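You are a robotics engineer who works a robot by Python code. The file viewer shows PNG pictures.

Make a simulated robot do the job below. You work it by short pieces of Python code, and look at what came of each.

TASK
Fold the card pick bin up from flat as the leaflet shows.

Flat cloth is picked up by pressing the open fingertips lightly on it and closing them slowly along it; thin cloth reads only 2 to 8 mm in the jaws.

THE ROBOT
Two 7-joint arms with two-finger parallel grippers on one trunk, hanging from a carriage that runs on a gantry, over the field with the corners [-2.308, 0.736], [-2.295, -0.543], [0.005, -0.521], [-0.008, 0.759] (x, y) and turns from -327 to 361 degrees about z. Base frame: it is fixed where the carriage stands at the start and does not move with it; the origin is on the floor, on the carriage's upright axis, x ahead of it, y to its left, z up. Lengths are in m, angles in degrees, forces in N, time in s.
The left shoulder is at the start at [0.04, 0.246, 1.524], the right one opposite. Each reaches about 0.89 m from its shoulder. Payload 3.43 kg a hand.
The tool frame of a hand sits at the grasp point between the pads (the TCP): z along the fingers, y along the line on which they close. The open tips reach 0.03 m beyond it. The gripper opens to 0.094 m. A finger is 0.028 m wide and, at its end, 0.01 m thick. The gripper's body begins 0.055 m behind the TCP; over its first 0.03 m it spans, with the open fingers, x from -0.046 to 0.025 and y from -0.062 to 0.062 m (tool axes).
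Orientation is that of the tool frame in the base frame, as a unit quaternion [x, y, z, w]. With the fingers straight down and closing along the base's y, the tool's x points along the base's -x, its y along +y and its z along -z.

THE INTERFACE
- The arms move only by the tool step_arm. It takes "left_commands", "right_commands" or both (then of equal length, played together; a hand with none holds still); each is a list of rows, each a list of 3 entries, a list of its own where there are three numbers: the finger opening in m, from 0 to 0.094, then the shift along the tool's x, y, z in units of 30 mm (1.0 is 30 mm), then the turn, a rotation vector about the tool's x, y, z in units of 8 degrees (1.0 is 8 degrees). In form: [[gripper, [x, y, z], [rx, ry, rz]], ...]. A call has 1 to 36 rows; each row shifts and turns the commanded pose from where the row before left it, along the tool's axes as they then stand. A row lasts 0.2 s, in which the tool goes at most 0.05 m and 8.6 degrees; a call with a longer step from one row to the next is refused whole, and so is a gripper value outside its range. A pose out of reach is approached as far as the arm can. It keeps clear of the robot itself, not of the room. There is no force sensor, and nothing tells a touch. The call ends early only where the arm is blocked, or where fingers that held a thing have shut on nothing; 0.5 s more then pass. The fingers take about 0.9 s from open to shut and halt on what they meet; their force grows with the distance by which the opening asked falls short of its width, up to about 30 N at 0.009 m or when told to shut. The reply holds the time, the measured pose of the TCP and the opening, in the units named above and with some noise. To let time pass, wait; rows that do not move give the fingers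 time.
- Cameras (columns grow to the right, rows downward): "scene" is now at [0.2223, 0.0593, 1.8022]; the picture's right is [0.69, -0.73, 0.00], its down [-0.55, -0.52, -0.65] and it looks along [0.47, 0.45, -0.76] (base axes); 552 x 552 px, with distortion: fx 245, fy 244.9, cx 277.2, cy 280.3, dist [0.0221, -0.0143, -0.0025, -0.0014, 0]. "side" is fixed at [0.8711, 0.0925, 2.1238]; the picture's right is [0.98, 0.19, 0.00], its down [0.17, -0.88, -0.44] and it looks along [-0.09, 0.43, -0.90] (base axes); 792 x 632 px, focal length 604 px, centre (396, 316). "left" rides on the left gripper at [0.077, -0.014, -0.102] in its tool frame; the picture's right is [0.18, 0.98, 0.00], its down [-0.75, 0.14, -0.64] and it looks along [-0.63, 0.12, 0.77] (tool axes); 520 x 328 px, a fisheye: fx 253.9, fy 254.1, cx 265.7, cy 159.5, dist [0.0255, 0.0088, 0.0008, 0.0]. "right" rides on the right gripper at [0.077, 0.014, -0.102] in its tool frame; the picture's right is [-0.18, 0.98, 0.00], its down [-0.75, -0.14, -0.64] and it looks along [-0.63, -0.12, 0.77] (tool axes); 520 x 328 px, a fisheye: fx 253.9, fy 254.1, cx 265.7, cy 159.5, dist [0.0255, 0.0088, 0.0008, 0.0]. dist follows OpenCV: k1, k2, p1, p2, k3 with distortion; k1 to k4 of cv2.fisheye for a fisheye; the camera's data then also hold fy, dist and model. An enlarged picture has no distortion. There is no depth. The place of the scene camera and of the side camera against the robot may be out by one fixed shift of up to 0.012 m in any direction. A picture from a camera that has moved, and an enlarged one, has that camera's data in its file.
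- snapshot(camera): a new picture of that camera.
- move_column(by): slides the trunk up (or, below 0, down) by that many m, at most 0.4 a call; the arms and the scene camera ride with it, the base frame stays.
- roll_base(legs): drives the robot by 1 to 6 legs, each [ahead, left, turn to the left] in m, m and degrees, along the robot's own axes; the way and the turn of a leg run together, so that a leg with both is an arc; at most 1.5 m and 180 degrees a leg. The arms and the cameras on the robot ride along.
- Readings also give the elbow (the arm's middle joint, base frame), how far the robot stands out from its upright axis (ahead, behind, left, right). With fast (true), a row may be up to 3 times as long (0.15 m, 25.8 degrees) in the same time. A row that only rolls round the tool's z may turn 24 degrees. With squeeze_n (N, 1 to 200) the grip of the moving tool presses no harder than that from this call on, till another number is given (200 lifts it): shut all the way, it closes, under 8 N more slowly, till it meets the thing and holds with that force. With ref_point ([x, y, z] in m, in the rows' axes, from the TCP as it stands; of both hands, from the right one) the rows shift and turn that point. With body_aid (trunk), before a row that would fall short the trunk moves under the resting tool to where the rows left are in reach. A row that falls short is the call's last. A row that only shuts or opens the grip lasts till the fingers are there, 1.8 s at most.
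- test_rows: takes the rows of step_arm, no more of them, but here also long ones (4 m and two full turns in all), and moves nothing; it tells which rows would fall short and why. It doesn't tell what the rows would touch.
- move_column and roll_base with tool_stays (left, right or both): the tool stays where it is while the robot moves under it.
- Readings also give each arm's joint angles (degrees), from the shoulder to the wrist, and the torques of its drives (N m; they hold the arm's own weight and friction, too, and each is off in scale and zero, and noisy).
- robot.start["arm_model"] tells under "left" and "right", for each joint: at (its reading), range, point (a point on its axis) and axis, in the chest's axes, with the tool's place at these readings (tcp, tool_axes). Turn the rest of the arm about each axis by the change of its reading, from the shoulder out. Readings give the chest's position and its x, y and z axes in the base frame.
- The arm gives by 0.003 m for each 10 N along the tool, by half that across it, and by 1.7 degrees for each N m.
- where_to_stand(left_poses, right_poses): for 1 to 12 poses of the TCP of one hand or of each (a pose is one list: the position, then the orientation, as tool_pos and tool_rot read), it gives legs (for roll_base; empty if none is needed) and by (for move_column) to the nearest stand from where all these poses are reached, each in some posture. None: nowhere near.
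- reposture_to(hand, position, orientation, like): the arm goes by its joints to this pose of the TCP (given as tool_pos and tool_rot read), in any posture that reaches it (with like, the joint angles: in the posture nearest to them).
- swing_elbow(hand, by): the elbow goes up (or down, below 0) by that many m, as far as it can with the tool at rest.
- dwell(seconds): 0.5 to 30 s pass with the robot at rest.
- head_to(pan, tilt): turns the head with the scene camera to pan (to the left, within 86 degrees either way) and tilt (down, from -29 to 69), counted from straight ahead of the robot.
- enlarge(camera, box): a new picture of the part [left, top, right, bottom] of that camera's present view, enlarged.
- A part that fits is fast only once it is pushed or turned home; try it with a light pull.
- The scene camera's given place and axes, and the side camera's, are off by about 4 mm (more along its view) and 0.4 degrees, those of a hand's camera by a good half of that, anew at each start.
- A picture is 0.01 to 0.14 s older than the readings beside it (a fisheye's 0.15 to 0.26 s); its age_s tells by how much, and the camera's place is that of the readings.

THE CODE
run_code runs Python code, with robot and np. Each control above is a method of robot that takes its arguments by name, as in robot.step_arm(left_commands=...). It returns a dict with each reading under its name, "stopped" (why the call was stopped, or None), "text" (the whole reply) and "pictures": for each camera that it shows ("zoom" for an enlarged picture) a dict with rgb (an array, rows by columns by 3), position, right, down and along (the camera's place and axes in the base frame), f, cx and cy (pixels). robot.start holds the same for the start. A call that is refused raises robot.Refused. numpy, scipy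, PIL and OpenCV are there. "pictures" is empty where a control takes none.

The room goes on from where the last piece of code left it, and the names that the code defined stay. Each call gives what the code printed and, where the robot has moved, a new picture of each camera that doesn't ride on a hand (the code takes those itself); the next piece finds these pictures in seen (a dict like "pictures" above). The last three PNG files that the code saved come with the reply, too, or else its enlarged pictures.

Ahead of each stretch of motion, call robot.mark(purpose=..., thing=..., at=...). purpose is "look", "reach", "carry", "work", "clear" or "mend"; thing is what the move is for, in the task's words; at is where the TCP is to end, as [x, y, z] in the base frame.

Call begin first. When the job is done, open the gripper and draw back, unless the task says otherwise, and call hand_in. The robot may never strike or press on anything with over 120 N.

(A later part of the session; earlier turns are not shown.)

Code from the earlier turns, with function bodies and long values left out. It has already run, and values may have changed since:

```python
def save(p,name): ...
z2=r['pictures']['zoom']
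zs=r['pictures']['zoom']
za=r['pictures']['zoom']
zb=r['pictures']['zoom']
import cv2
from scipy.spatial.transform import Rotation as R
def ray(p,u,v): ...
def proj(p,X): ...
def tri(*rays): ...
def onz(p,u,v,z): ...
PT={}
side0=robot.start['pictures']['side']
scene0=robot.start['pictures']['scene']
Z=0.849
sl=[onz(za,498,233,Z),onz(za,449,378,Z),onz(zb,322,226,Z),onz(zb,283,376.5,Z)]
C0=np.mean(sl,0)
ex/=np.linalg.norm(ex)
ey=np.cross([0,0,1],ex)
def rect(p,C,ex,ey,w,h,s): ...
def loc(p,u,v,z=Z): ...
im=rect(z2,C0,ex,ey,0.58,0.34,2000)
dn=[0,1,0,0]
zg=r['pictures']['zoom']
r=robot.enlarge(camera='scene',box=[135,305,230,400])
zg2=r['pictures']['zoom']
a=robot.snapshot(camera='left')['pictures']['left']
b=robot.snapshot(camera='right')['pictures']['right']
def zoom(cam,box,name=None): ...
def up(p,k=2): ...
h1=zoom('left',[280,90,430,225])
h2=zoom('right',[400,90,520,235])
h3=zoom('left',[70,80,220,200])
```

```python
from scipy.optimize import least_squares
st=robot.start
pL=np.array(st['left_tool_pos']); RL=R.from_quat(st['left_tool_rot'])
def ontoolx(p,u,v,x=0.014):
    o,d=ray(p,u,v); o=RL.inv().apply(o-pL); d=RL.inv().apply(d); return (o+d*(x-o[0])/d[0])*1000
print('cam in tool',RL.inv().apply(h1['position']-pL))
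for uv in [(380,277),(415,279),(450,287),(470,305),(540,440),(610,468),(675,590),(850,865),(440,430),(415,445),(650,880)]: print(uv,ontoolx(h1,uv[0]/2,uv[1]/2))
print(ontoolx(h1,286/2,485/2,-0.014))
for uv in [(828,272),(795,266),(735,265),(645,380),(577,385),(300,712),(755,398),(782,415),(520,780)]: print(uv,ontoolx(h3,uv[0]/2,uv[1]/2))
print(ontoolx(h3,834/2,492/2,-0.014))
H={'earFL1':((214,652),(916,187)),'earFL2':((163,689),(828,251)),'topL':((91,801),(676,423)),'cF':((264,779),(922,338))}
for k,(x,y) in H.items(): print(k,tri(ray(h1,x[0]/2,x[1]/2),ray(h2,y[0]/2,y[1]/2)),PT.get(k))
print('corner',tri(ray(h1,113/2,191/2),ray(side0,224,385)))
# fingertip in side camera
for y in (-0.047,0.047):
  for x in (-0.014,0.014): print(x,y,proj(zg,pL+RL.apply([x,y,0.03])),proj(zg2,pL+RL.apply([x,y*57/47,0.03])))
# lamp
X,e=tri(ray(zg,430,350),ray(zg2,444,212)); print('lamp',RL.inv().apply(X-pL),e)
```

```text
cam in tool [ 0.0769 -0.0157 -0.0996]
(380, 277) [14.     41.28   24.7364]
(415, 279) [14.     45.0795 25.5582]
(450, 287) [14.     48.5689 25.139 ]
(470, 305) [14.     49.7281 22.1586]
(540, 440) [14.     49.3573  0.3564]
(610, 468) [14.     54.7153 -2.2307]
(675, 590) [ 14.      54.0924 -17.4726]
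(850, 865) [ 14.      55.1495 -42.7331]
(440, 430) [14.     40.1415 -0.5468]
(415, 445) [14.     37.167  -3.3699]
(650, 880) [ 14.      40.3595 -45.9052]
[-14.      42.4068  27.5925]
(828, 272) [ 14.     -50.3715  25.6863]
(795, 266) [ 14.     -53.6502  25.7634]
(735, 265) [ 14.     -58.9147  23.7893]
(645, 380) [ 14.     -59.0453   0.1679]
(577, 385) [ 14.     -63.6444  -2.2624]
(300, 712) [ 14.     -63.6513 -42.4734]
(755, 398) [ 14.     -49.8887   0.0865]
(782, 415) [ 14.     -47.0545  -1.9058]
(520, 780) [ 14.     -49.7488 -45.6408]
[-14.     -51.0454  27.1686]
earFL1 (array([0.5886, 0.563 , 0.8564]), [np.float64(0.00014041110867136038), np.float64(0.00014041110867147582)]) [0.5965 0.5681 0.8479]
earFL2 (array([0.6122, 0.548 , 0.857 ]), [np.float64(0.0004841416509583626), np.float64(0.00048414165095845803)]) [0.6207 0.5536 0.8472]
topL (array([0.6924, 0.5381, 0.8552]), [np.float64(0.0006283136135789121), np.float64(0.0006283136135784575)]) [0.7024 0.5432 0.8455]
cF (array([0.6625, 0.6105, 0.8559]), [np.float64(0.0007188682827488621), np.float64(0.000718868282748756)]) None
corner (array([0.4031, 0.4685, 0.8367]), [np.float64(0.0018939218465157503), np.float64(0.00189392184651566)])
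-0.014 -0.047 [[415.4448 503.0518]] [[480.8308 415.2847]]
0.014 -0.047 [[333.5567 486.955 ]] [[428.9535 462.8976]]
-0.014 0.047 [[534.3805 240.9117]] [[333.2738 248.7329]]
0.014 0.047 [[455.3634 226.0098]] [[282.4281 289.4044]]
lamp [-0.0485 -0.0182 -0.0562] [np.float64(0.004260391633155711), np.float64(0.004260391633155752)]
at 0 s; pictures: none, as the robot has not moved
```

```python
AM=robot.start['arm_model']
def fk(h,q,full=False):
    m=AM[h]; Rm=np.eye(3); t=np.zeros(3); pts=[]
    for i in range(7):
        p=np.array(m['point'][i]); pts.append(Rm@p+t)
        ax=np.array(m['axis'][i]); ax=ax/np.linalg.norm(ax)
        Ri=cv2.Rodrigues(ax*np.radians(q[i]-m['at'][i]))[0]
        t=Rm@(p-Ri@p)+t; Rm=Rm@Ri
    P=Rm@np.array(m['tcp'])+t; RR=Rm@np.array(m['tool_axes']).T
    return (P,RR,pts) if full else (P,RR)
def ik(h,P,Rt,q0,w=0.0005):
    rg=np.array(AM[h]['range']); mid=rg.mean(1); half=(rg[:,1]-rg[:,0])/2
    Rt=Rt.as_matrix()
    def f(q):
        p,r=fk(h,q); return np.r_[p-P,0.2*cv2.Rodrigues(r@Rt.T)[0][:,0],w*((q-mid)/half)**3]
    s=least_squares(f,np.clip(q0,rg[:,0]+.01,rg[:,1]-.01),bounds=(rg[:,0],rg[:,1]),x_scale=50,max_nfev=100)
    return s.x,np.linalg.norm(s.fun[:6])
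DOWN=R.from_quat([0,1,0,0])
def Rz(a): return R.from_euler('z',a,degrees=True)
def ori(yaw,lean=0,leandir=0):
    # yaw 0: camera toward -X ; lean: the top of the tool leans toward azimuth leandir
    ax=np.array([-np.sin(np.radians(leandir)),np.cos(np.radians(leandir)),0])
    return R.from_rotvec(ax*np.radians(lean))*Rz(yaw)*DOWN
def best(h,P,Rt,chest,n=6):
    out=[]; rng=np.random.default_rng(0); rg=np.array(AM[h]['range'])
    seeds=[[30,10,0,80,0,-100 if h=='right' else -100,0],[50,60,-20,80,-40,-50,60],[50,60,-20,80,40,-50,-60],[30,10,0,80,0,100,0]]+[rng.uniform(rg[:,0],rg[:,1]) for _ in range(n)]
    for s in seeds:
        q,e=ik(h,np.array(P)-chest,Rt,np.array(s,float)); m=np.min(np.minimum(q-rg[:,0],rg[:,1]-q)); out.append((e>0.002,-m if e<=0.002 else e,q))
    out.sort(key=lambda x:x[:2]); return out[0]
import time; t0=time.time()
for cz in (1.25,1.35):
  chest=np.array([0,0.52,cz]); print(cz)
  for h,P,o in [('left',[0.675,0.685,0.88],ori(86)),('left',[0.5,0.65,0.88],ori(0)),('right',[0.62,0.45,0.87],ori(90)),('right',[0.42,0.48,0.87],ori(105)),('left',[0.38,0.83,0.86],ori(15,30,105)),('left',[0.48,0.70,1.02],ori(15)),('right',[0.57,0.35,0.86],ori(15,30,-75)),('right',[0.53,0.5,0.9],ori(15))]:
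    bb=best(h,P,o,chest,2); print(h,P,bb[0],round(bb[1],3),np.round(bb[2]),np.round(fk(h,bb[2],True)[2][3]+chest,2))
print(time.time()-t0)
```

```text
1.25
left [0.675, 0.685, 0.88] False -18.614 [ 52.  -4.   0.  44. -28. -96. 117.] [0.32 0.74 1.06]
left [0.5, 0.65, 0.88] False -12.465 [  97.   22. -120.   92.  -63.    6.  160.] [0.36 0.87 1.27]
right [0.62, 0.45, 0.87] False -12.263 [  41.  -11.  -19.   59.   23. -102.  -91.] [0.28 0.35 1.02]
right [0.42, 0.48, 0.87] False -8.02 [  84.   16. -103.   99.  -76.   -8.   67.] [0.37 0.21 1.21]
left [0.38, 0.83, 0.86] False -16.905 [  7.  68. -21. 113. -67.  -2. 128.] [0.09 1.08 1.12]
left [0.48, 0.7, 1.02] False -0.0 [ 103.   36. -101.  104.  -84.   10.  172.] [0.33 0.94 1.31]
right [0.57, 0.35, 0.86] False -5.225 [ 68.  28. -74.  55. -79.  11.  98.] [0.33 0.14 1.14]
right [0.53, 0.5, 0.9] False -19.12 [  97.    4. -118.   75.  -65.   14.  147.] [0.38 0.28 1.28]
1.35
left [0.675, 0.685, 0.88] False -17.691 [ 55.  -5.  -5.  22.  -4. -77.  98.] [0.33 0.73 1.18]
left [0.5, 0.65, 0.88] False -19.585 [  83.   19. -119.   80.  -58.   -1.  152.] [0.36 0.85 1.3 ]
right [0.62, 0.45, 0.87] False -17.101 [ 56.  -6. -26.  21. -53. -66. -19.] [0.34 0.32 1.19]
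right [0.42, 0.48, 0.87] False -13.097 [   5.   -6.  -23.   94.  -16. -102.  -66.] [0.1  0.32 1.02]
left [0.38, 0.83, 0.86] False -24.054 [  6.  59. -29. 100. -60.  -6. 114.] [0.09 1.05 1.17]
left [0.48, 0.7, 1.02] False -2.247 [ 87.  36. -97.  99. -82.  -4. 168.] [0.33 0.94 1.33]
right [0.57, 0.35, 0.86] False -32.466 [  74.   22. -115.   49.  -46.   36.  112.] [0.35 0.17 1.25]
right [0.53, 0.5, 0.9] False -19.522 [  82.    2. -114.   62.  -64.    4.  138.] [0.37 0.29 1.29]
3.0650722980499268
at 0 s; pictures: none, as the robot has not moved
```

```python
from scipy.spatial.transform import Slerp
s=robot.snapshot(camera='left'); print([k for k in s.keys()]); print(s['text'])
CMD={'left':(np.array([0.266,0.379,1.1923]),DOWN),'right':(np.array([0.3905,0.0203,1.1343]),DOWN)}
GR={'left':0.094,'right':0.094}
def torows(start,seq):
    P,Q=start; rows=[]
    for p,q,g in seq:
        d=Q.inv().apply(np.array(p)-P)/0.03; rv=np.degrees((Q.inv()*q).as_rotvec())/8
        rows.append([float(g),[float(x) for x in d],[float(x) for x in rv]]); P,Q=np.array(p),q
    return rows
class Box:
    def __init__(s,x,y,ang,z=0.85): s.c=np.array([x,y,z]); s.ang=ang; s.R=Rz(ang)
    def p(s,u,v,z): return s.c+s.R.apply(np.array([u,v,z])/1000)
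    def inv(s,X): return s.R.inv().apply(np.array(X)-s.c)*1000
    def o(s,yaw,lu=0,lv=0):
        # yaw 0: camera toward -v, jaws along u ; lu, lv: top of tool leans toward +u, +v
        return s.R*R.from_rotvec(np.radians([-lv,lu,0]))*Rz(yaw+90)*DOWN
    def tip(s,u,v,z,yaw,lu=0,lv=0,g=0,ty=0,tx=0):
        # pose such that the tool point (tx,ty,30 mm) lies at (u,v,z)
        q=s.o(yaw,lu,lv); return (s.p(u,v,z)-q.apply([tx/1000,ty/1000,0.03]),q,g/1000)
def test(h,seq,stand=None):
    if stand is not None:
        x,y,cz,hd=stand; T=Rz(-hd)
        seq=[(T.apply(p-np.array([x,y,cz]))+np.array([0,0,1.524]),T*q,g) for p,q,g in seq]
    return robot.test_rows(**{h+'_commands':torows(CMD[h],seq)})
B0=Box(0.78,0.68,-4.2); B1=Box(0.475,0.535,-90); B2=Box(0.505,0.60,-75)
Lseq=[B0.tip(-107,0,60,0,g=94),B0.tip(-107,0,2,0,g=94),Box(0.63,0.61,-47).tip(-107,0,2,0,g=94),B1.tip(-107,0,2,0,g=94),B2.tip(-107,0,2,0,g=94),
 B2.tip(-150,100,90,0),B2.tip(-150,100,30,0),B2.tip(-90,30,30,0),B2.tip(-150,-100,90,0),B2.tip(-90,-30,30,0),B2.tip(-255,-70,-20,0,lu=-25,lv=-10),B2.tip(-115,0,60,0,lu=-15,lv=-15),B2.tip(-90,0,140,0,lv=-20),B2.tip(-50,0,75,0,lv=-10),B2.tip(-105,0,15,0)]
Rseq=[B1.tip(88,160,100,90,lv=10,g=94,ty=-47),B1.tip(88,141,-25,90,lv=25,g=94,ty=-47),B1.tip(88,110,45,90,lv=15,g=94,ty=-47),B1.tip(88,45,50,90,lv=0,g=94,ty=-47),B2.tip(88,-141,-25,90,lv=-25,g=94,ty=47),B2.tip(88,-45,50,90,lv=-10,g=94,ty=47),
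 B2.tip(150,-100,30,70),B2.tip(90,-30,30,50),B2.tip(150,100,90,30),B2.tip(90,30,30,10),B2.tip(40,0,2,0),B2.tip(255,0,-20,0,lu=25,lv=-10),B2.tip(115,0,60,0,lu=15,lv=-15),B2.tip(90,0,140,0,lv=-20),B2.tip(50,0,75,0,lv=-10),B2.tip(105,0,15,0)]
for stand in [(0,0.48,1.27,5),(0,0.48,1.22,0)]:
    print(stand)
    r=test('left',Lseq,stand); print(r)
    print(test('right',Rseq,stand)['text'])
```

```text
['stopped', 'text', 'taken', 'pictures']
taken
(0, 0.48, 1.27, 5)
{'stopped': None, 'text': 'left hand would fall short: row 1, 2, 3, 9, 13, 14 (row 1: joint 5, 7 at its end (1 is at the shoulder); short by 0.312 m and 52.0 degrees; another posture of the arm reaches the last pose; with body_aid the robot looks for a place from which the rows are in reach)', 'left hand would fall short': 'row 1, 2, 3, 9, 13, 14 (row 1: joint 5, 7 at its end (1 is at the shoulder); short by 0.312 m and 52.0 degrees; another posture of the arm reaches the last pose; with body_aid the robot looks for a place from which the rows are in reach)', 'pictures': {}}
right hand would fall short: row 1, 2, 3, 4, 5, 6, 7, 8, 9, 10, 11, 12, 13, 14, 15, 16 (row 1: joint 6 at its end (1 is at the shoulder); short by 0.244 m and 84.0 degrees; another posture of the arm reaches the last pose; with body_aid the robot looks for a place from which the rows are in reach)
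(0, 0.48, 1.22, 0)
{'stopped': None, 'text': 'left hand would fall short: row 1, 2, 3, 4, 9, 10, 13, 14 (row 1: joint 5, 7 at its end (1 is at the shoulder); short by 0.288 m and 56.0 degrees; another posture of the arm reaches the last pose; with body_aid the robot looks for a place from which the rows are in reach)', 'left hand would fall short': 'row 1, 2, 3, 4, 9, 10, 13, 14 (row 1: joint 5, 7 at its end (1 is at the shoulder); short by 0.288 m and 56.0 degrees; another posture of the arm reaches the last pose; with body_aid the robot looks for a place from which the rows are in reach)', 'pictures': {}}
right hand would fall short: row 1, 2, 3, 4, 5, 6, 7, 8, 9, 10, 11, 12, 13, 14, 15, 16 (row 1: joint 6 at its end (1 is at the shoulder); short by 0.26 m and 89.0 degrees; another posture of the arm reaches the last pose; with body_aid the robot looks for a place from which the rows are in reach)
at 0 s; pictures: scene, side
```

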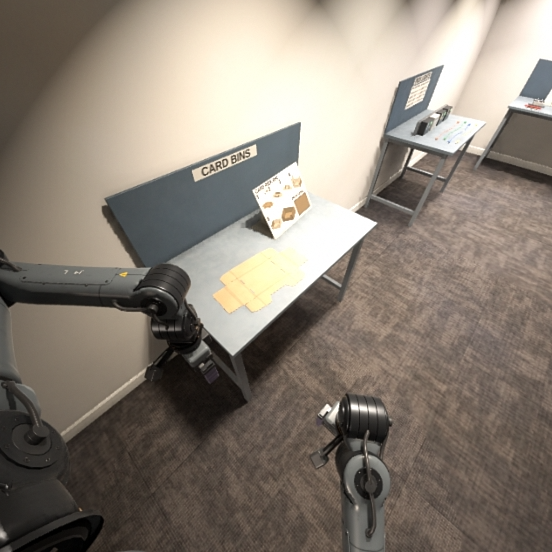

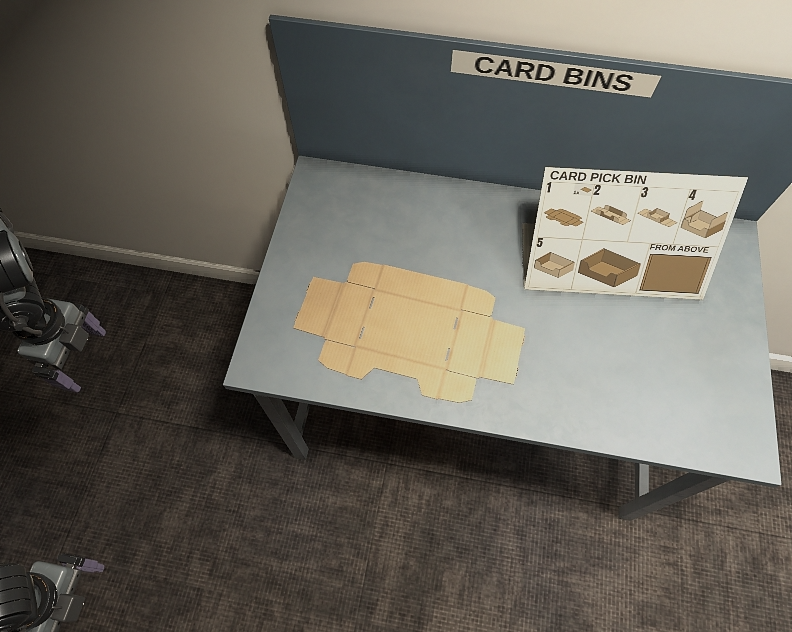

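```python
def rodb(ax,a):
    K=np.array([[0,-ax[2],ax[1]],[ax[2],0,-ax[0]],[-ax[1],ax[0],0]])
    return np.eye(3)+np.sin(a)[:,None,None]*K+(1-np.cos(a))[:,None,None]*(K@K)
def fkb(h,Q):
    m=AM[h]; n=len(Q); Rm=np.tile(np.eye(3),(n,1,1)); t=np.zeros((n,3)); pts=[];axs=[]
    for i in range(7):
        p=np.array(m['point'][i]); ax=np.array(m['axis'][i]); ax=ax/np.linalg.norm(ax)
        pts.append(Rm@p+t); axs.append(Rm@ax)
        Ri=rodb(ax,np.radians(Q[:,i]-m['at'][i]))
        t=np.einsum('nij,nj->ni',Rm,p-Ri@p)+t; Rm=Rm@Ri
    P=Rm@np.array(m['tcp'])+t; RR=Rm@np.array(m['tool_axes']).T
    pts=np.stack(pts,1); axs=np.stack(axs,1)
    J=np.concatenate([np.cross(axs,P[:,None]-pts),0.2*axs],2).transpose(0,2,1)
    return P,RR,pts,J
def ikb(h,P,Rt,Q,it=60,free7=False):
    rg=np.array(AM[h]['range']).copy(); Rt=Rt.as_matrix(); Q=Q.copy()
    if free7: rg[6]=[-999,999]
    for k in range(it):
        p,r,pts,J=fkb(h,Q); e=np.concatenate([P-p,0.2*R.from_matrix(Rt@r.transpose(0,2,1)).as_rotvec()],1)
        dq=np.einsum('nji,nj->ni',J,np.linalg.solve(J@J.transpose(0,2,1)+2e-5*np.eye(6),e[...,None])[...,0]); dq=np.degrees(dq)
        dq*=np.minimum(1,25/np.abs(dq).max(1,keepdims=True).clip(1e-9)); Q=np.clip(Q+dq,rg[:,0],rg[:,1])
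    if free7: Q[:,6]=(Q[:,6]+180)%360-180
    return Q,np.linalg.norm(e,axis=1),pts
def swivel(h,pts):
    S=pts[:,1];E=pts[:,3];W=pts[:,5]; a=W-S; a/=np.linalg.norm(a,axis=1,keepdims=True)
    d=np.array([0,0,-1.])+a*a[:,2:3]; d/=np.linalg.norm(d,axis=1,keepdims=True); o=np.cross(a,d)*(1 if h=='left' else -1)
    return np.degrees(np.arctan2(((E-S)*o).sum(1),((E-S)*d).sum(1)))
def tochest(pose,stand):
    x,y,cz,hd=stand; T=Rz(-hd); return T.apply(pose[0]-np.array([x,y,cz])),T*pose[1]
def fam(h,pose,stand,n=300,free7=True):
    rg=np.array(AM[h]['range']); Q=np.random.default_rng(0).uniform(rg[:,0],rg[:,1],(n,7))
    Q,e,pts=ikb(h,*tochest(pose,stand),Q,free7=free7); ok=e<5e-4; Q=Q[ok]; 
    if not len(Q): return 'NONE',Q
    sw=swivel(h,pts[ok]); o=np.argsort(sw); Q=Q[o]; sw=sw[o]; out=''
    for nm,msk in (('J5-',Q[:,4]<0),('J5+',Q[:,4]>=0)):
        if msk.any(): out+=f' {nm}: sw[{sw[msk].min():.0f},{sw[msk].max():.0f}] J5[{Q[msk,4].min():.0f},{Q[msk,4].max():.0f}] J6[{Q[msk,5].min():.0f},{Q[msk,5].max():.0f}]'
    bar=''.join('#' if ((abs(sw-c)<5)&(Q[:,4]<0)).any() else ('+' if (abs(sw-c)<5).any() else '.') for c in range(-40,170,10))
    return bar+out,Q
def report(h,seq,stand):
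    for i,ps in enumerate(seq): print(h[0],i,fam(h,ps,stand)[0])
t0=time.time()
for stand in [(0,0.48,1.30,3)]:
    report('left',Lseq,stand); report('right',Rseq,stand)
print(time.time()-t0)
```

```text
l 0 ++++#######..#.#...#. J5-: sw[2,145] J5[-58,-12] J6[-97,-68] J5+: sw[-145,-0] J5[1,57] J6[-97,-68]
l 1 ++++################. J5-: sw[3,145] J5[-40,-6] J6[-87,-68] J5+: sw[-150,-1] J5[2,40] J6[-88,-68]
l 2 ...##+.......#######. J5-: sw[-14,152] J5[-84,-5] J6[-115,22] J5+: sw[0,14] J5[3,82] J6[-115,-105]
l 3 ..###++......#######. J5-: sw[-18,149] J5[-84,-3] J6[-115,12] J5+: sw[1,18] J5[3,52] J6[-115,-110]
l 4 ..###+.......#######. J5-: sw[-18,147] J5[-84,-9] J6[-115,10] J5+: sw[0,15] J5[1,44] J6[-114,-110]
l 5 ...............#####. J5-: sw[106,149] J5[-84,-44] J6[-3,27] J5+: sw[-150,-146] J5[43,48] J6[25,27]
l 6 ...##+........######. J5-: sw[-14,150] J5[-84,-0] J6[-114,23] J5+: sw[-151,14] J5[0,63] J6[-115,24]
l 7 ...##+........######. J5-: sw[-11,149] J5[-84,-1] J6[-114,17] J5+: sw[1,12] J5[2,36] J6[-115,-113]
l 8 ..............#####.. J5-: sw[103,141] J5[-84,-44] J6[-8,3]
l 9 ..............######. J5-: sw[97,147] J5[-84,-37] J6[-15,9]
l 10 .+++......#########++ J5-: sw[56,142] J5[-84,-4] J6[-27,-1] J5+: sw[-155,158] J5[3,84] J6[-114,-1]
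l 11 ..#++++....########.. J5-: sw[-24,142] J5[-84,-5] J6[-103,-10] J5+: sw[-16,22] J5[0,84] J6[-115,-103]
l 12 ....##+.......######. J5-: sw[3,150] J5[-84,-1] J6[-115,-5] J5+: sw[10,16] J5[1,12] J6[-115,-115]
l 13 ...##++.......######. J5-: sw[-9,151] J5[-84,-0] J6[-115,5] J5+: sw[6,20] J5[2,37] J6[-115,-113]
l 14 ...##+.......#######. J5-: sw[-14,147] J5[-84,-1] J6[-115,11] J5+: sw[1,14] J5[2,38] J6[-115,-112]
r 0 ...................## J5-: sw[148,162] J5[-84,-45] J6[29,52]
r 1 +++#.###..####....#.. J5-: sw[-6,140] J5[-23,-4] J6[-104,-94] J5+: sw[-152,-10] J5[4,23] J6[-104,-94]
r 2 .................#### J5-: sw[131,158] J5[-84,-41] J6[21,49]
r 3 ..............####### J5-: sw[99,155] J5[-84,-30] J6[-11,18]
r 4 .+...+#...##########. J5-: sw[17,154] J5[-84,-1] J6[-87,-25] J5+: sw[-30,18] J5[0,84] J6[-87,-62]
r 5 ...##++......######## J5-: sw[-12,159] J5[-84,-1] J6[-111,15] J5+: sw[4,23] J5[2,80] J6[-115,-104]
r 6 ..............######. J5-: sw[97,153] J5[-84,-31] J6[-15,12]
r 7 ...##+........####### J5-: sw[-14,157] J5[-84,-1] J6[-114,24] J5+: sw[1,14] J5[6,54] J6[-115,-110]
r 8 ++++####........#..## J5-: sw[-179,180] J5[-73,-9] J6[-104,46] J5+: sw[-36,175] J5[4,73] J6[-104,40]
r 9 ...+##........####### J5-: sw[-3,158] J5[-84,-3] J6[-106,33] J5+: sw[-7,3] J5[6,84] J6[-106,-104]
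r 10 ...+##.......######## J5-: sw[-2,158] J5[-84,-6] J6[-103,29] J5+: sw[-8,2] J5[1,82] J6[-103,-101]
r 11 .#.......##########.. J5-: sw[-34,141] J5[-84,-1] J6[-104,22] J5+: sw[-156,-27] J5[16,84] J6[-104,3]
r 12 ..#++.....##########. J5-: sw[-21,148] J5[-84,-3] J6[-100,5] J5+: sw[-15,3] J5[3,84] J6[-109,-99]
r 13 ...###++......####### J5-: sw[-12,165] J5[-84,-4] J6[-113,8] J5+: sw[10,30] J5[11,64] J6[-115,-108]
r 14 ...##++......######## J5-: sw[-9,162] J5[-84,-2] J6[-110,19] J5+: sw[6,23] J5[11,74] J6[-115,-106]
r 15 ...##+........####### J5-: sw[-11,156] J5[-84,-2] J6[-113,27] J5+: sw[1,12] J5[9,82] J6[-115,-106]
3.3330392837524414
at 0 s; pictures: none, as the robot has not moved
```

```python
def bestm(h,pose,stand):
    rg=np.array(AM[h]['range']); Q=np.random.default_rng(0).uniform(rg[:,0],rg[:,1],(200,7)); Q[:,4]=-abs(Q[:,4]); Q[:,2]=-abs(Q[:,2])
    Q,e,pts=ikb(h,*tochest(pose,stand),Q,free7=True); sw=swivel(h,pts); ok=(e<5e-4)&(Q[:,4]<0)&(sw>25)
    if not ok.any(): return -99,None,None
    m=np.minimum(Q-rg[:,0],rg[:,1]-Q).min(1); m[~ok]=-99; i=m.argmax(); return m[i],Q[i],(sw[ok].min(),sw[i])
B1=Box(0.485,0.57,-112)
Lseq=[B0.tip(-107,0,60,180,g=94),B0.tip(-107,0,2,180,g=94),Box(0.63,0.61,-57).tip(-107,0,2,180,g=94),B1.tip(-107,0,2,180,g=94),B2.tip(-107,0,2,180,g=94),
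 B2.tip(-150,100,90,180,lu=-15),B2.tip(-150,100,30,180,lu=-15),B2.tip(-90,30,30,180,lu=-15),B2.tip(-150,-100,90,180,lu=-15),B2.tip(-90,-30,30,180,lu=-15),B2.tip(-255,-70,-20,180,lu=-25,lv=-10),B2.tip(-115,0,60,180,lu=-15,lv=-10),B2.tip(-90,0,140,180,lu=-15,lv=-10),B2.tip(-50,0,75,180),B2.tip(-105,0,15,180)]
Rseq=[B1.tip(88,160,100,90,lu=15,lv=10,g=94,ty=-47),B1.tip(88,157,-25,90,lu=15,lv=25,g=94,ty=-47),B1.tip(88,110,45,90,lu=15,lv=15,g=94,ty=-47),B1.tip(88,45,50,90,lu=15,lv=0,g=94,ty=-47),B2.tip(88,-141,-25,90,lu=15,lv=-25,g=94,ty=47),B2.tip(88,-45,50,90,lu=15,lv=-10,g=94,ty=47),
 B2.tip(150,-100,30,110,lu=15),B2.tip(90,-30,30,130,lu=15),B2.tip(150,100,90,150,lu=15),B2.tip(90,30,30,170,lu=15),B2.tip(40,0,2,180),B2.tip(255,0,-20,180,lu=25,lv=-10),B2.tip(115,0,60,180,lu=15,lv=-10),B2.tip(90,0,140,180,lu=15,lv=-10),B2.tip(50,0,75,180),B2.tip(105,0,15,180)]
for stand in [(0,0.48,1.30,3),(0,0.48,1.38,3)]:
  print(stand)
  for h,seq in (('left',Lseq),('right',Rseq)):
    for i,ps in enumerate(seq):
        m,q,sw=bestm(h,ps,stand); print(h[0],i,round(m),None if q is None else (np.round(q),np.round(sw)))
```

```text
(0, 0.48, 1.3, 3)
l 0 22 (array([ 62.,  -1.,  -1.,  28., -51., -89., -45.]), array([27., 31.]))
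l 1 21 (array([ 59.,  -1.,  -7.,  23., -34., -81., -59.]), array([34., 34.]))
l 2 24 (array([  90.,   19., -122.,   66.,  -60.,   12.,   -9.]), array([ 93., 131.]))
l 3 24 (array([  92.,   21., -123.,   80.,  -58.,    7.,  -54.]), array([ 93., 129.]))
l 4 24 (array([  92.,   31., -121.,   93.,  -60.,    0.,  -16.]), array([ 93., 124.]))
l 5 28 (array([  99.,   41., -119.,   81.,  -56.,   19.,  -35.]), array([ 89., 122.]))
l 6 31 (array([  90.,   40., -116.,   76.,  -53.,   15.,  -38.]), array([ 80., 122.]))
l 7 32 (array([  90.,   40., -115.,   92.,  -52.,    6.,  -26.]), array([ 77., 117.]))
l 8 18 (array([  86.,   63., -100.,  126.,  -65.,   -5.,  -18.]), array([ 85., 104.]))
l 9 32 (array([  89.,   45., -114.,  105.,  -52.,   -2.,  -20.]), array([ 77., 113.]))
l 10 33 (array([  1.,  71., -27., 111., -51., -10., -63.]), array([56., 94.]))
l 11 32 (array([  92.,   51., -112.,  111.,  -52.,  -10.,  -23.]), array([ 73., 111.]))
l 12 28 (array([ 108.,   47., -119.,  115.,  -54.,   -2.,  -12.]), array([ 85., 116.]))
l 13 23 (array([ 103.,   23., -124.,   95.,  -60.,    9.,   -7.]), array([102., 129.]))
l 14 24 (array([  94.,   31., -123.,   94.,  -59.,    1.,  -15.]), array([ 95., 125.]))
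r 0 30 (array([  99.,   21., -117.,   81.,  -53.,   23.,   90.]), array([ 88., 123.]))
r 1 28 (array([  82.,    9., -119.,   47.,  -56.,   42.,   71.]), array([120., 133.]))
r 2 32 (array([  92.,   22., -115.,   83.,  -51.,   20.,   90.]), array([ 82., 119.]))
r 3 32 (array([  93.,   20., -115.,  104.,  -51.,   -7.,  106.]), array([ 76., 116.]))
r 4 34 (array([ 54.,  34., -85., 110., -50., -43.,  40.]), array([27., 79.]))
r 5 34 (array([  91.,   16., -112.,   87.,  -50.,    2.,   59.]), array([ 67., 116.]))
r 6 31 (array([  91.,   29., -116.,  101.,  -52.,    4.,   39.]), array([ 79., 116.]))
r 7 31 (array([  90.,   14., -115.,   82.,  -53.,   11.,   19.]), array([ 77., 119.]))
r 8 22 (array([  93.,   -1., -125.,   41.,  -56.,   40.,  -19.]), array([ 28., 146.]))
r 9 29 (array([  88.,    6., -115.,   63.,  -55.,   19.,  -29.]), array([ 78., 124.]))
r 10 15 (array([  83.,   -8., -111.,   55.,  -69.,    5.,  -36.]), array([ 93., 123.]))
r 11 41 (array([  77.,   36., -106.,   76.,  -43.,   13.,  -61.]), array([ 49., 112.]))
r 12 34 (array([  92.,   20., -113.,   88.,  -49.,    2.,  -32.]), array([ 69., 117.]))
r 13 32 (array([ 103.,   18., -113.,   93.,  -52.,    9.,  -24.]), array([ 82., 121.]))
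r 14 17 (array([  96.,   -6., -117.,   67.,  -66.,   16.,  -27.]), array([107., 131.]))
r 15 23 (array([  91.,   -0., -121.,   67.,  -61.,   12.,  -31.]), array([ 96., 131.]))
(0, 0.48, 1.38, 3)
l 0 12 (array([ 62.,  -2., -10.,  14., -28., -74., -64.]), array([68., 68.]))
l 1 -99 None
l 2 27 (array([  78.,   15., -120.,   53.,  -57.,    9.,  -16.]), array([ 27., 132.]))
l 3 27 (array([  80.,   18., -120.,   69.,  -56.,    2.,  -61.]), array([ 65., 126.]))
l 4 28 (array([  80.,   28., -119.,   82.,  -56.,   -5.,  -23.]), array([ 74., 122.]))
l 5 32 (array([  87.,   39., -115.,   74.,  -52.,   15.,  -40.]), array([ 76., 121.]))
l 6 35 (array([  78.,   36., -112.,   65.,  -49.,   13.,  -44.]), array([ 50., 122.]))
l 7 36 (array([  78.,   37., -111.,   83.,  -48.,    2.,  -33.]), array([ 58., 115.]))
l 8 26 (array([  73.,   60., -100.,  118.,  -58.,  -12.,  -26.]), array([ 75., 104.]))
l 9 36 (array([  76.,   42., -110.,   96.,  -48.,   -6.,  -28.]), array([ 60., 111.]))
l 10 44 (array([ 10.,  67., -45., 100., -40.,  -9., -71.]), array([35., 98.]))
l 11 38 (array([  77.,   49., -108.,  102.,  -46.,  -15.,  -31.]), array([ 53., 109.]))
l 12 32 (array([  93.,   47., -115.,  110.,  -51.,  -10.,  -19.]), array([ 73., 113.]))
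l 13 25 (array([  91.,   22., -122.,   87.,  -58.,    2.,  -12.]), array([ 91., 126.]))
l 14 27 (array([  82.,   29., -119.,   84.,  -57.,   -4.,  -22.]), array([ 79., 122.]))
r 0 32 (array([  89.,   19., -115.,   74.,  -51.,   18.,   84.]), array([ 76., 121.]))
r 1 17 (array([  70.,   -3., -130.,   21.,  -50.,   54.,   68.]), array([ 46., 171.]))
r 2 32 (array([  82.,   18., -115.,   74.,  -48.,   17.,   84.]), array([ 69., 118.]))
r 3 34 (array([  80.,   20., -113.,   95.,  -49.,  -14.,   96.]), array([ 54., 110.]))
r 4 45 (array([ 17.,  25., -50.,  99., -39., -53.,  -7.]), array([25., 41.]))
r 5 36 (array([  80.,   15., -110.,   78.,  -48.,   -4.,   50.]), array([ 33., 111.]))
r 6 32 (array([  77.,   27., -110.,   91.,  -52.,   -2.,   29.]), array([ 64., 110.]))
r 7 33 (array([  79.,   11., -114.,   72.,  -51.,    7.,   11.]), array([ 53., 116.]))
r 8 15 (array([  82.,   -8., -132.,   25.,  -51.,   44.,  -21.]), array([ 27., 165.]))
r 9 25 (array([  74.,    2., -106.,   47.,  -59.,   11.,  -44.]), array([ 26., 118.]))
r 10 11 (array([ 53., -12., -54.,  32., -71., -53., -80.]), array([28., 70.]))
r 11 44 (array([  66.,   30., -103.,   62.,  -40.,   13.,  -69.]), array([ 26., 111.]))
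r 12 36 (array([  80.,   18., -110.,   80.,  -48.,   -3.,  -41.]), array([ 34., 111.]))
r 13 34 (array([  92.,   17., -113.,   87.,  -50.,    2.,  -30.]), array([ 68., 117.]))
r 14 16 (array([  83.,   -7., -113.,   56.,  -68.,    6.,  -36.]), array([ 90., 124.]))
r 15 21 (array([  76.,   -2., -114.,   52.,  -63.,    3.,  -44.]), array([ 27., 123.]))
at 0 s; pictures: none, as the robot has not moved
```

```python
zw=zoom('side',[0,200,300,330],'w.png')
im=zw['rgb'].copy()
for y in (1.12,1.16,1.20):
    q=proj(zw,np.array([[-0.9,y-0.009,0],[0.1,y,0]])).astype(int); cv2.line(im,tuple(q[0]),tuple(q[1]),(255,0,0),1); cv2.putText(im,str(y),tuple(q[1]),0,0.4,(255,255,0))
save(im,'w.png')
```

```text
at 0 s; pictures: w.png
```

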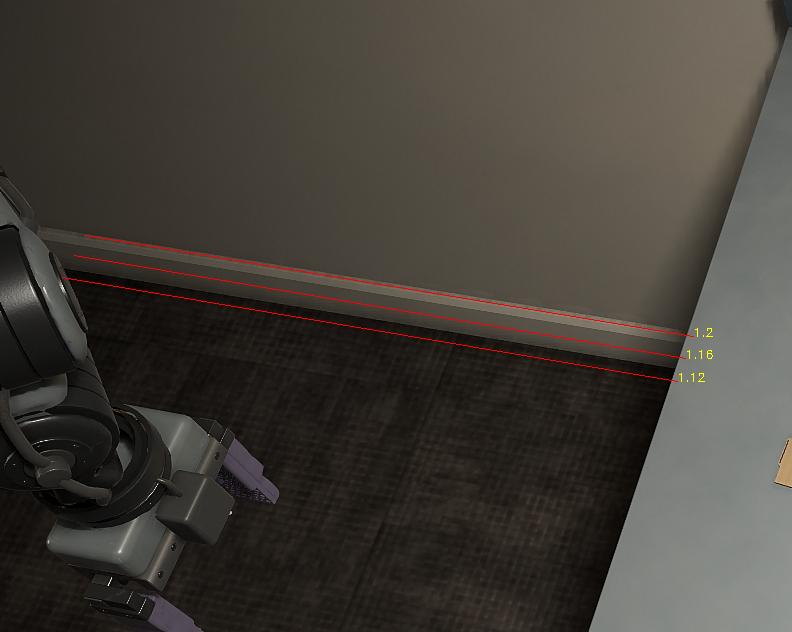

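```python
stand=(-0.005,0.48,1.29,2)
def like(h,pose,stand,sw0=120):
    rg=np.array(AM[h]['range']); Q=np.random.default_rng(0).uniform(rg[:,0],rg[:,1],(400,7)); Q[:,4]=-abs(Q[:,4]); Q[:,2]=-abs(Q[:,2])
    Q,e,pts=ikb(h,*tochest(pose,stand),Q); sw=swivel(h,pts); c=abs(sw-sw0)+1000*((e>5e-4)|(Q[:,4]>0)); i=c.argmin(); return Q[i],sw[i],e[i]
B0=Box(0.778,0.68,-4.2)
Lh=B0.tip(-112,0,70,180,g=94); Rh=B1.tip(110,170,100,90,lu=15,lv=12,g=94,ty=-47)
def show(r):
    for k in ('stopped','time','left_tool_pos','left_tool_rot','left_gripper_width','left_joint angles','left_joint torques','left_elbow','right_tool_pos','right_tool_rot','right_gripper_width','right_joint angles','right_joint torques','right_elbow','robot x, y, heading','chest position','stands out'): print(k,r.get(k))
for h,ps in (('right',Rh),('left',Lh)):
    q,sw,e=like(h,ps,stand); print(h,np.round(q),sw,e)
    P,Q=tochest(ps,stand); P=P+np.array([0,0,1.524])
    robot.mark(purpose='reach',thing='card pick bin',at=[float(x) for x in P])
    r=robot.reposture_to(hand=h,position=P.tolist(),orientation=Q.as_quat().tolist(),like=q.tolist())
    print(r['stopped'])
show(r)
```

```text
right [  97.   23. -112.   77.  -59.   25.   83.] 120.79344202896733 4.102303872148438e-16
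None
left [ 74.   2. -16.  10. -68. -72. -27.] 110.58457102987633 3.4295378701986365e-16
None
stopped None
time 8.4
left_tool_pos [0.6783, 0.1854, 1.1858]
left_tool_rot [0.745, 0.667, 0.001, 0.0]
left_gripper_width 0.0939
left_joint angles [74.1, 2.1, -17.1, 9.7, -68.1, -71.7, -26.3]
left_joint torques [25.39, 1.23, 1.86, 7.11, 0.01, 0.25, -0.15]
left_elbow [0.375, 0.2474, 1.4594]
right_tool_pos [0.5625, -0.0887, 1.2226]
right_tool_rot [-0.536, 0.827, 0.158, 0.053]
right_gripper_width 0.0941
right_joint angles [95.6, 22.9, -109.1, 76.2, -61.6, 23.5, 81.3]
right_joint torques [24.51, 0.04, 7.94, -2.25, 0.63, 0.27, -0.02]
right_elbow [0.3643, -0.3503, 1.5465]
robot x, y, heading [-0.0033, -0.0008, 0.1]
chest position [-0.0005, 0.0001, 1.5246]
stands out [0.741, 0.094, 0.313, 0.432]
at 8 s; pictures: scene, side
```

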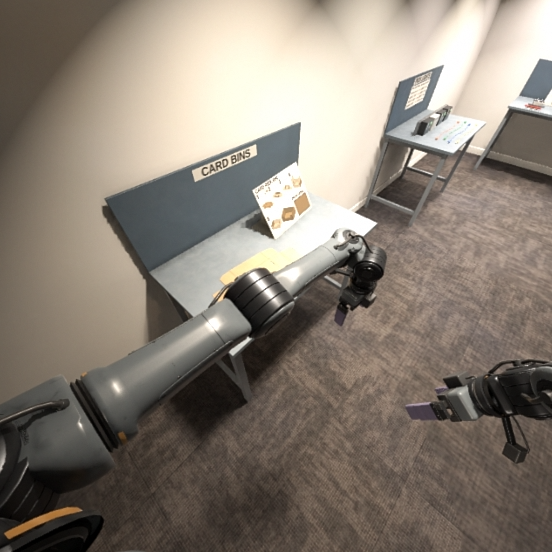

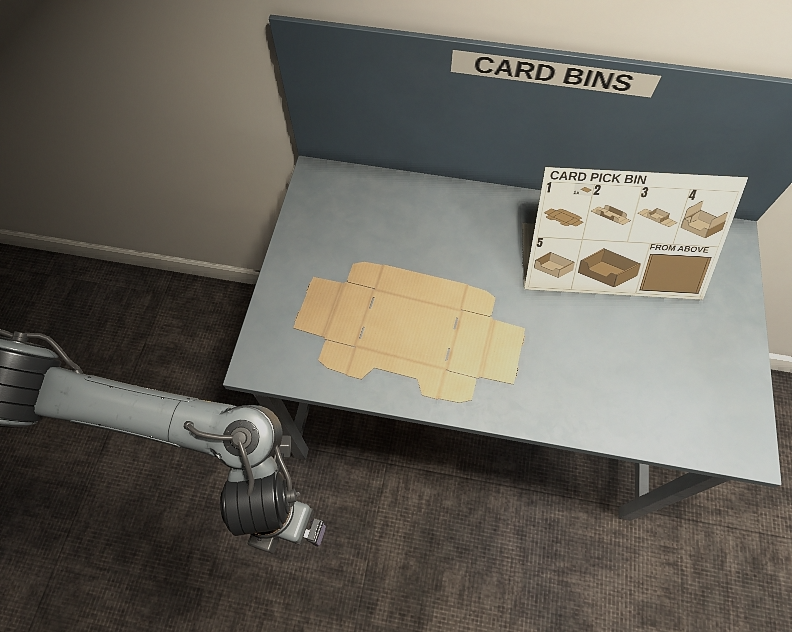

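```python
def meas(r,h): return np.array(r[h+'_tool_pos']),R.from_quat(r[h+'_tool_rot'])
for h in CMD: CMD[h]=meas(r,h)
Lseq=[B0.tip(-112,0,2,180,g=94),Box(0.63,0.61,-57).tip(-112,0,2,180,g=94),B1.tip(-112,0,2,180,g=94),B2.tip(-112,0,2,180,g=94)]+Lseq[5:]
print(test('left',Lseq,stand)['text']); print(test('right',Rseq,stand)['text'])
robot.mark(purpose='reach',thing='card pick bin',at=[0.666,0.688,1.185])
r=robot.roll_base(legs=[[-0.001,0.481,1.9]]); show(r)
r1=r
for h in CMD: CMD[h]=meas(r,h)
hl1=robot.snapshot(camera='left')['pictures']['left']; hr1=robot.snapshot(camera='right')['pictures']['right']
save(up(np.vstack([hl1['rgb'],hr1['rgb']])),'h.png')
```

```text
left hand would fall short: row 5, 7, 8, 9, 10, 11, 12, 13, 14 (row 5: joint 6, 7 at its end (1 is at the shoulder); short by 0.047 m and 5.0 degrees; another posture of the arm reaches the last pose; with body_aid the robot looks for a place from which the rows are in reach)
every row is in reach
stopped None
time 11.4
left_tool_pos [0.6655, 0.6902, 1.183]
left_tool_rot [0.735, 0.678, 0.001, 0.0]
left_gripper_width 0.0939
left_joint angles [74.1, 2.0, -17.1, 9.7, -68.0, -71.7, -26.3]
left_joint torques [25.66, 1.35, 1.83, 6.8, -0.05, 0.25, -0.1]
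left_elbow [0.3611, 0.7464, 1.4582]
right_tool_pos [0.5578, 0.4153, 1.2225]
right_tool_rot [-0.549, 0.819, 0.158, 0.052]
right_gripper_width 0.0941
right_joint angles [95.6, 22.9, -109.1, 76.2, -61.6, 23.4, 81.3]
right_joint torques [24.75, 0.21, 8.4, -2.03, 0.63, 0.38, -0.03]
right_elbow [0.3617, 0.1486, 1.5448]
robot x, y, heading [-0.0066, 0.487, 1.8]
chest position [-0.0075, 0.4873, 1.5245]
stands out [0.741, 0.094, 0.313, 0.432]
at 11 s; pictures: scene, side, h.png
```

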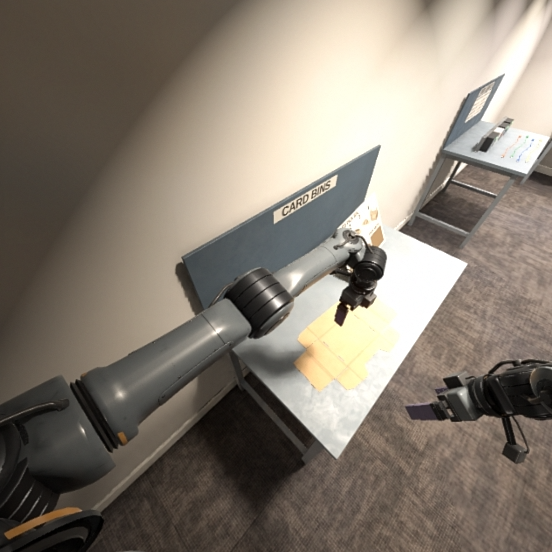

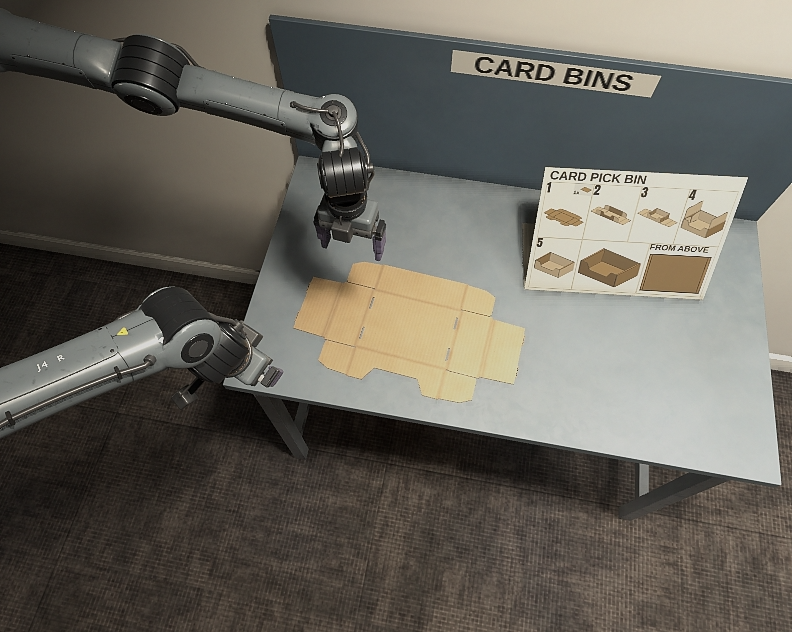

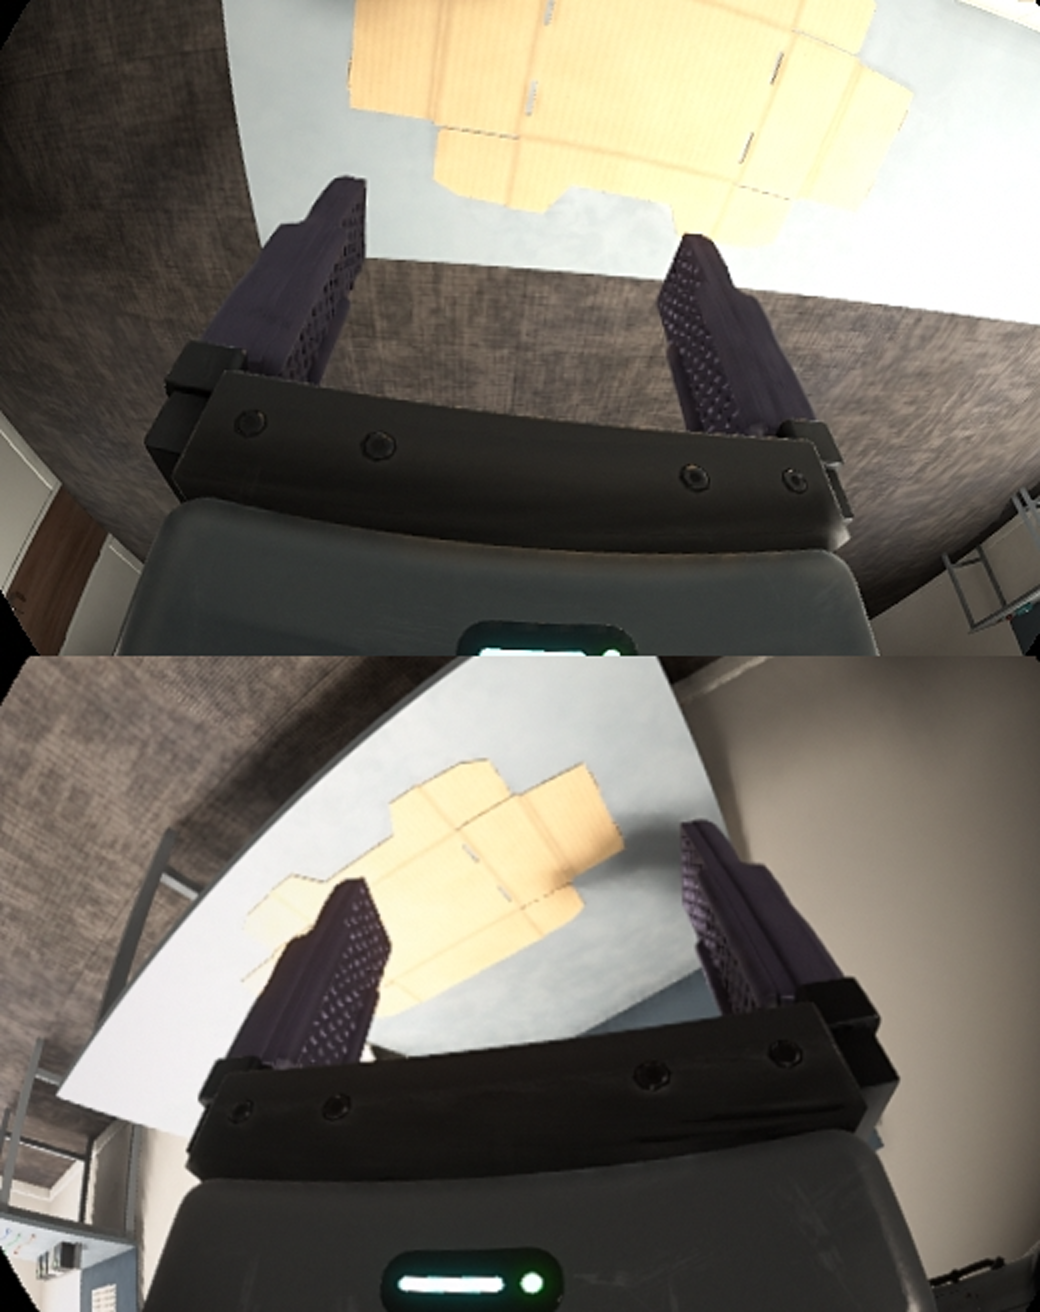

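```python
V=[]  # (camera, picture, readings)
V+= [('side',za,st),('side',zb,st),('scene',zs,st),('left',h1,st),('right',h2,st)]
a1=zoom('left',[160,0,310,125]); a2=zoom('left',[320,0,470,130]); a3=zoom('right',[180,40,320,170]); 
zs1=zoom('scene',[285,285,405,400]); zgs1=zoom('side',[295,190,405,280]); zgs2=zoom('side',[220,330,320,410])
V+=[('left',a1,r1),('left',a2,r1),('right',a3,r1)]
fR1=zoom('right',[100,100,220,210]); fR2=zoom('right',[320,70,440,190])
robot.mark(purpose='reach',thing='card pick bin',at=[0.666,0.69,0.95])
r=robot.move_column(by=-0.234)
r=robot.head_to(pan=12,tilt=62); show(r); r2=r
for h in CMD: CMD[h]=meas(r,h)
hl2=robot.snapshot(camera='left')['pictures']['left']; hr2=robot.snapshot(camera='right')['pictures']['right']
save(up(np.vstack([hl2['rgb'],hr2['rgb']])),'h.png')
save(np.hstack([a1['rgb'],a2['rgb'],a3['rgb']]),'a.png')
save(up(np.hstack([fR1['rgb'],fR2['rgb']])),'f.png')
```

```text
stopped None
time 16.2
left_tool_pos [0.6644, 0.6934, 0.9503]
left_tool_rot [0.735, 0.678, 0.001, 0.0]
left_gripper_width 0.0939
left_joint angles [74.3, 2.0, -17.2, 9.4, -67.8, -71.6, -26.4]
left_joint torques [25.93, 1.79, 1.94, 6.57, -0.05, 0.31, -0.1]
left_elbow [0.36, 0.749, 1.2271]
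right_tool_pos [0.5582, 0.4153, 0.9877]
right_tool_rot [-0.549, 0.819, 0.159, 0.051]
right_gripper_width 0.0941
right_joint angles [95.5, 22.9, -109.0, 76.1, -61.7, 23.5, 81.2]
right_joint torques [24.85, 0.06, 8.22, -2.05, 0.55, 0.3, -0.03]
right_elbow [0.3677, 0.1453, 1.3099]
robot x, y, heading [-0.0067, 0.4874, 1.8]
chest position [-0.0081, 0.4892, 1.2912]
stands out [0.742, 0.094, 0.313, 0.432]
at 16 s; pictures: scene, side, h.png, a.png
```

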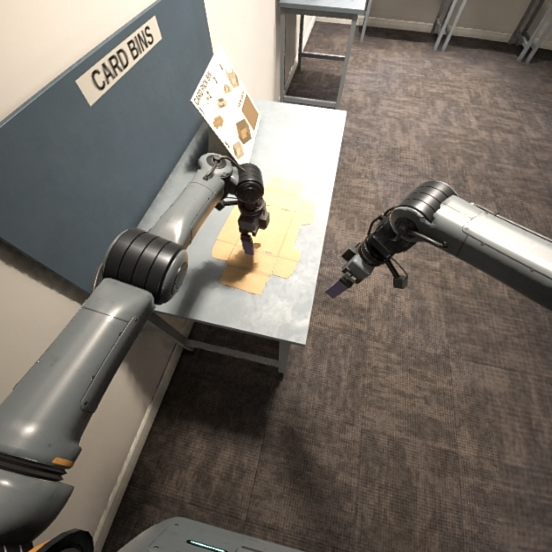

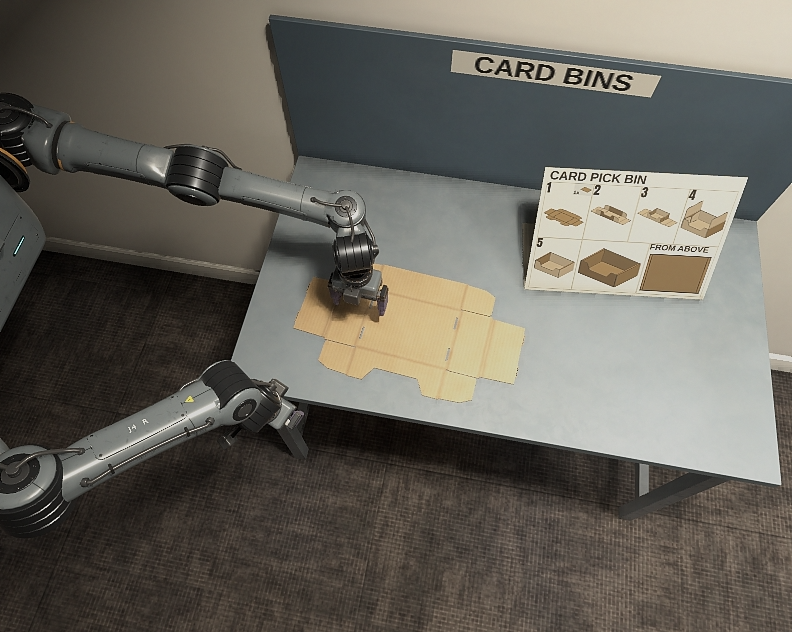

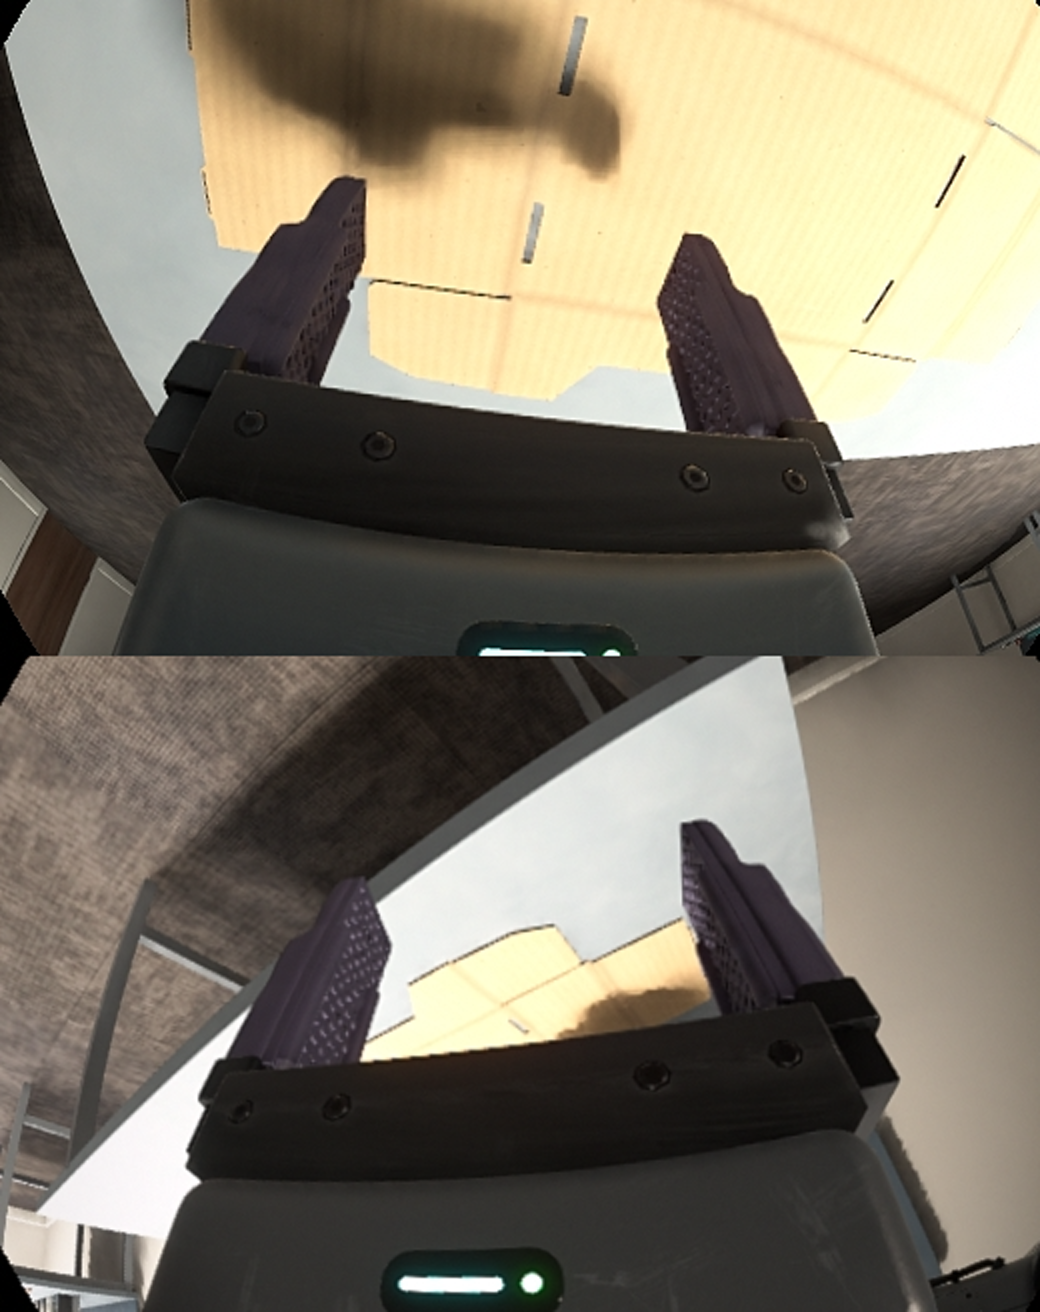

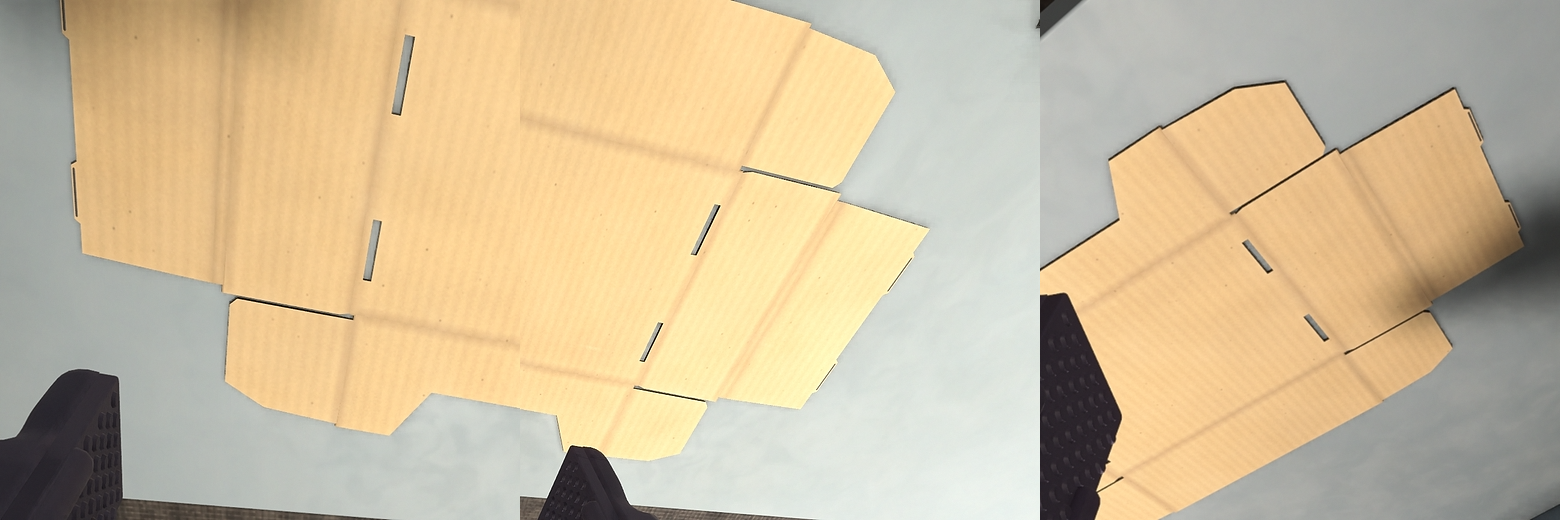

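```python
save(up(np.hstack([fR1['rgb'],fR2['rgb']]),1.5),'f.png')
zgs3=zoom('side',[305,255,415,345]); zs2=zoom('scene',[205,205,305,305]); zs3=zoom('scene',[290,250,390,350])
save(np.hstack([zgs1['rgb'],zgs2['rgb']]),'g.png'); save(np.hstack([zs2['rgb'],zs3['rgb']]),'s.png')
```

```text
at 16 s; pictures: f.png, g.png, s.png
```

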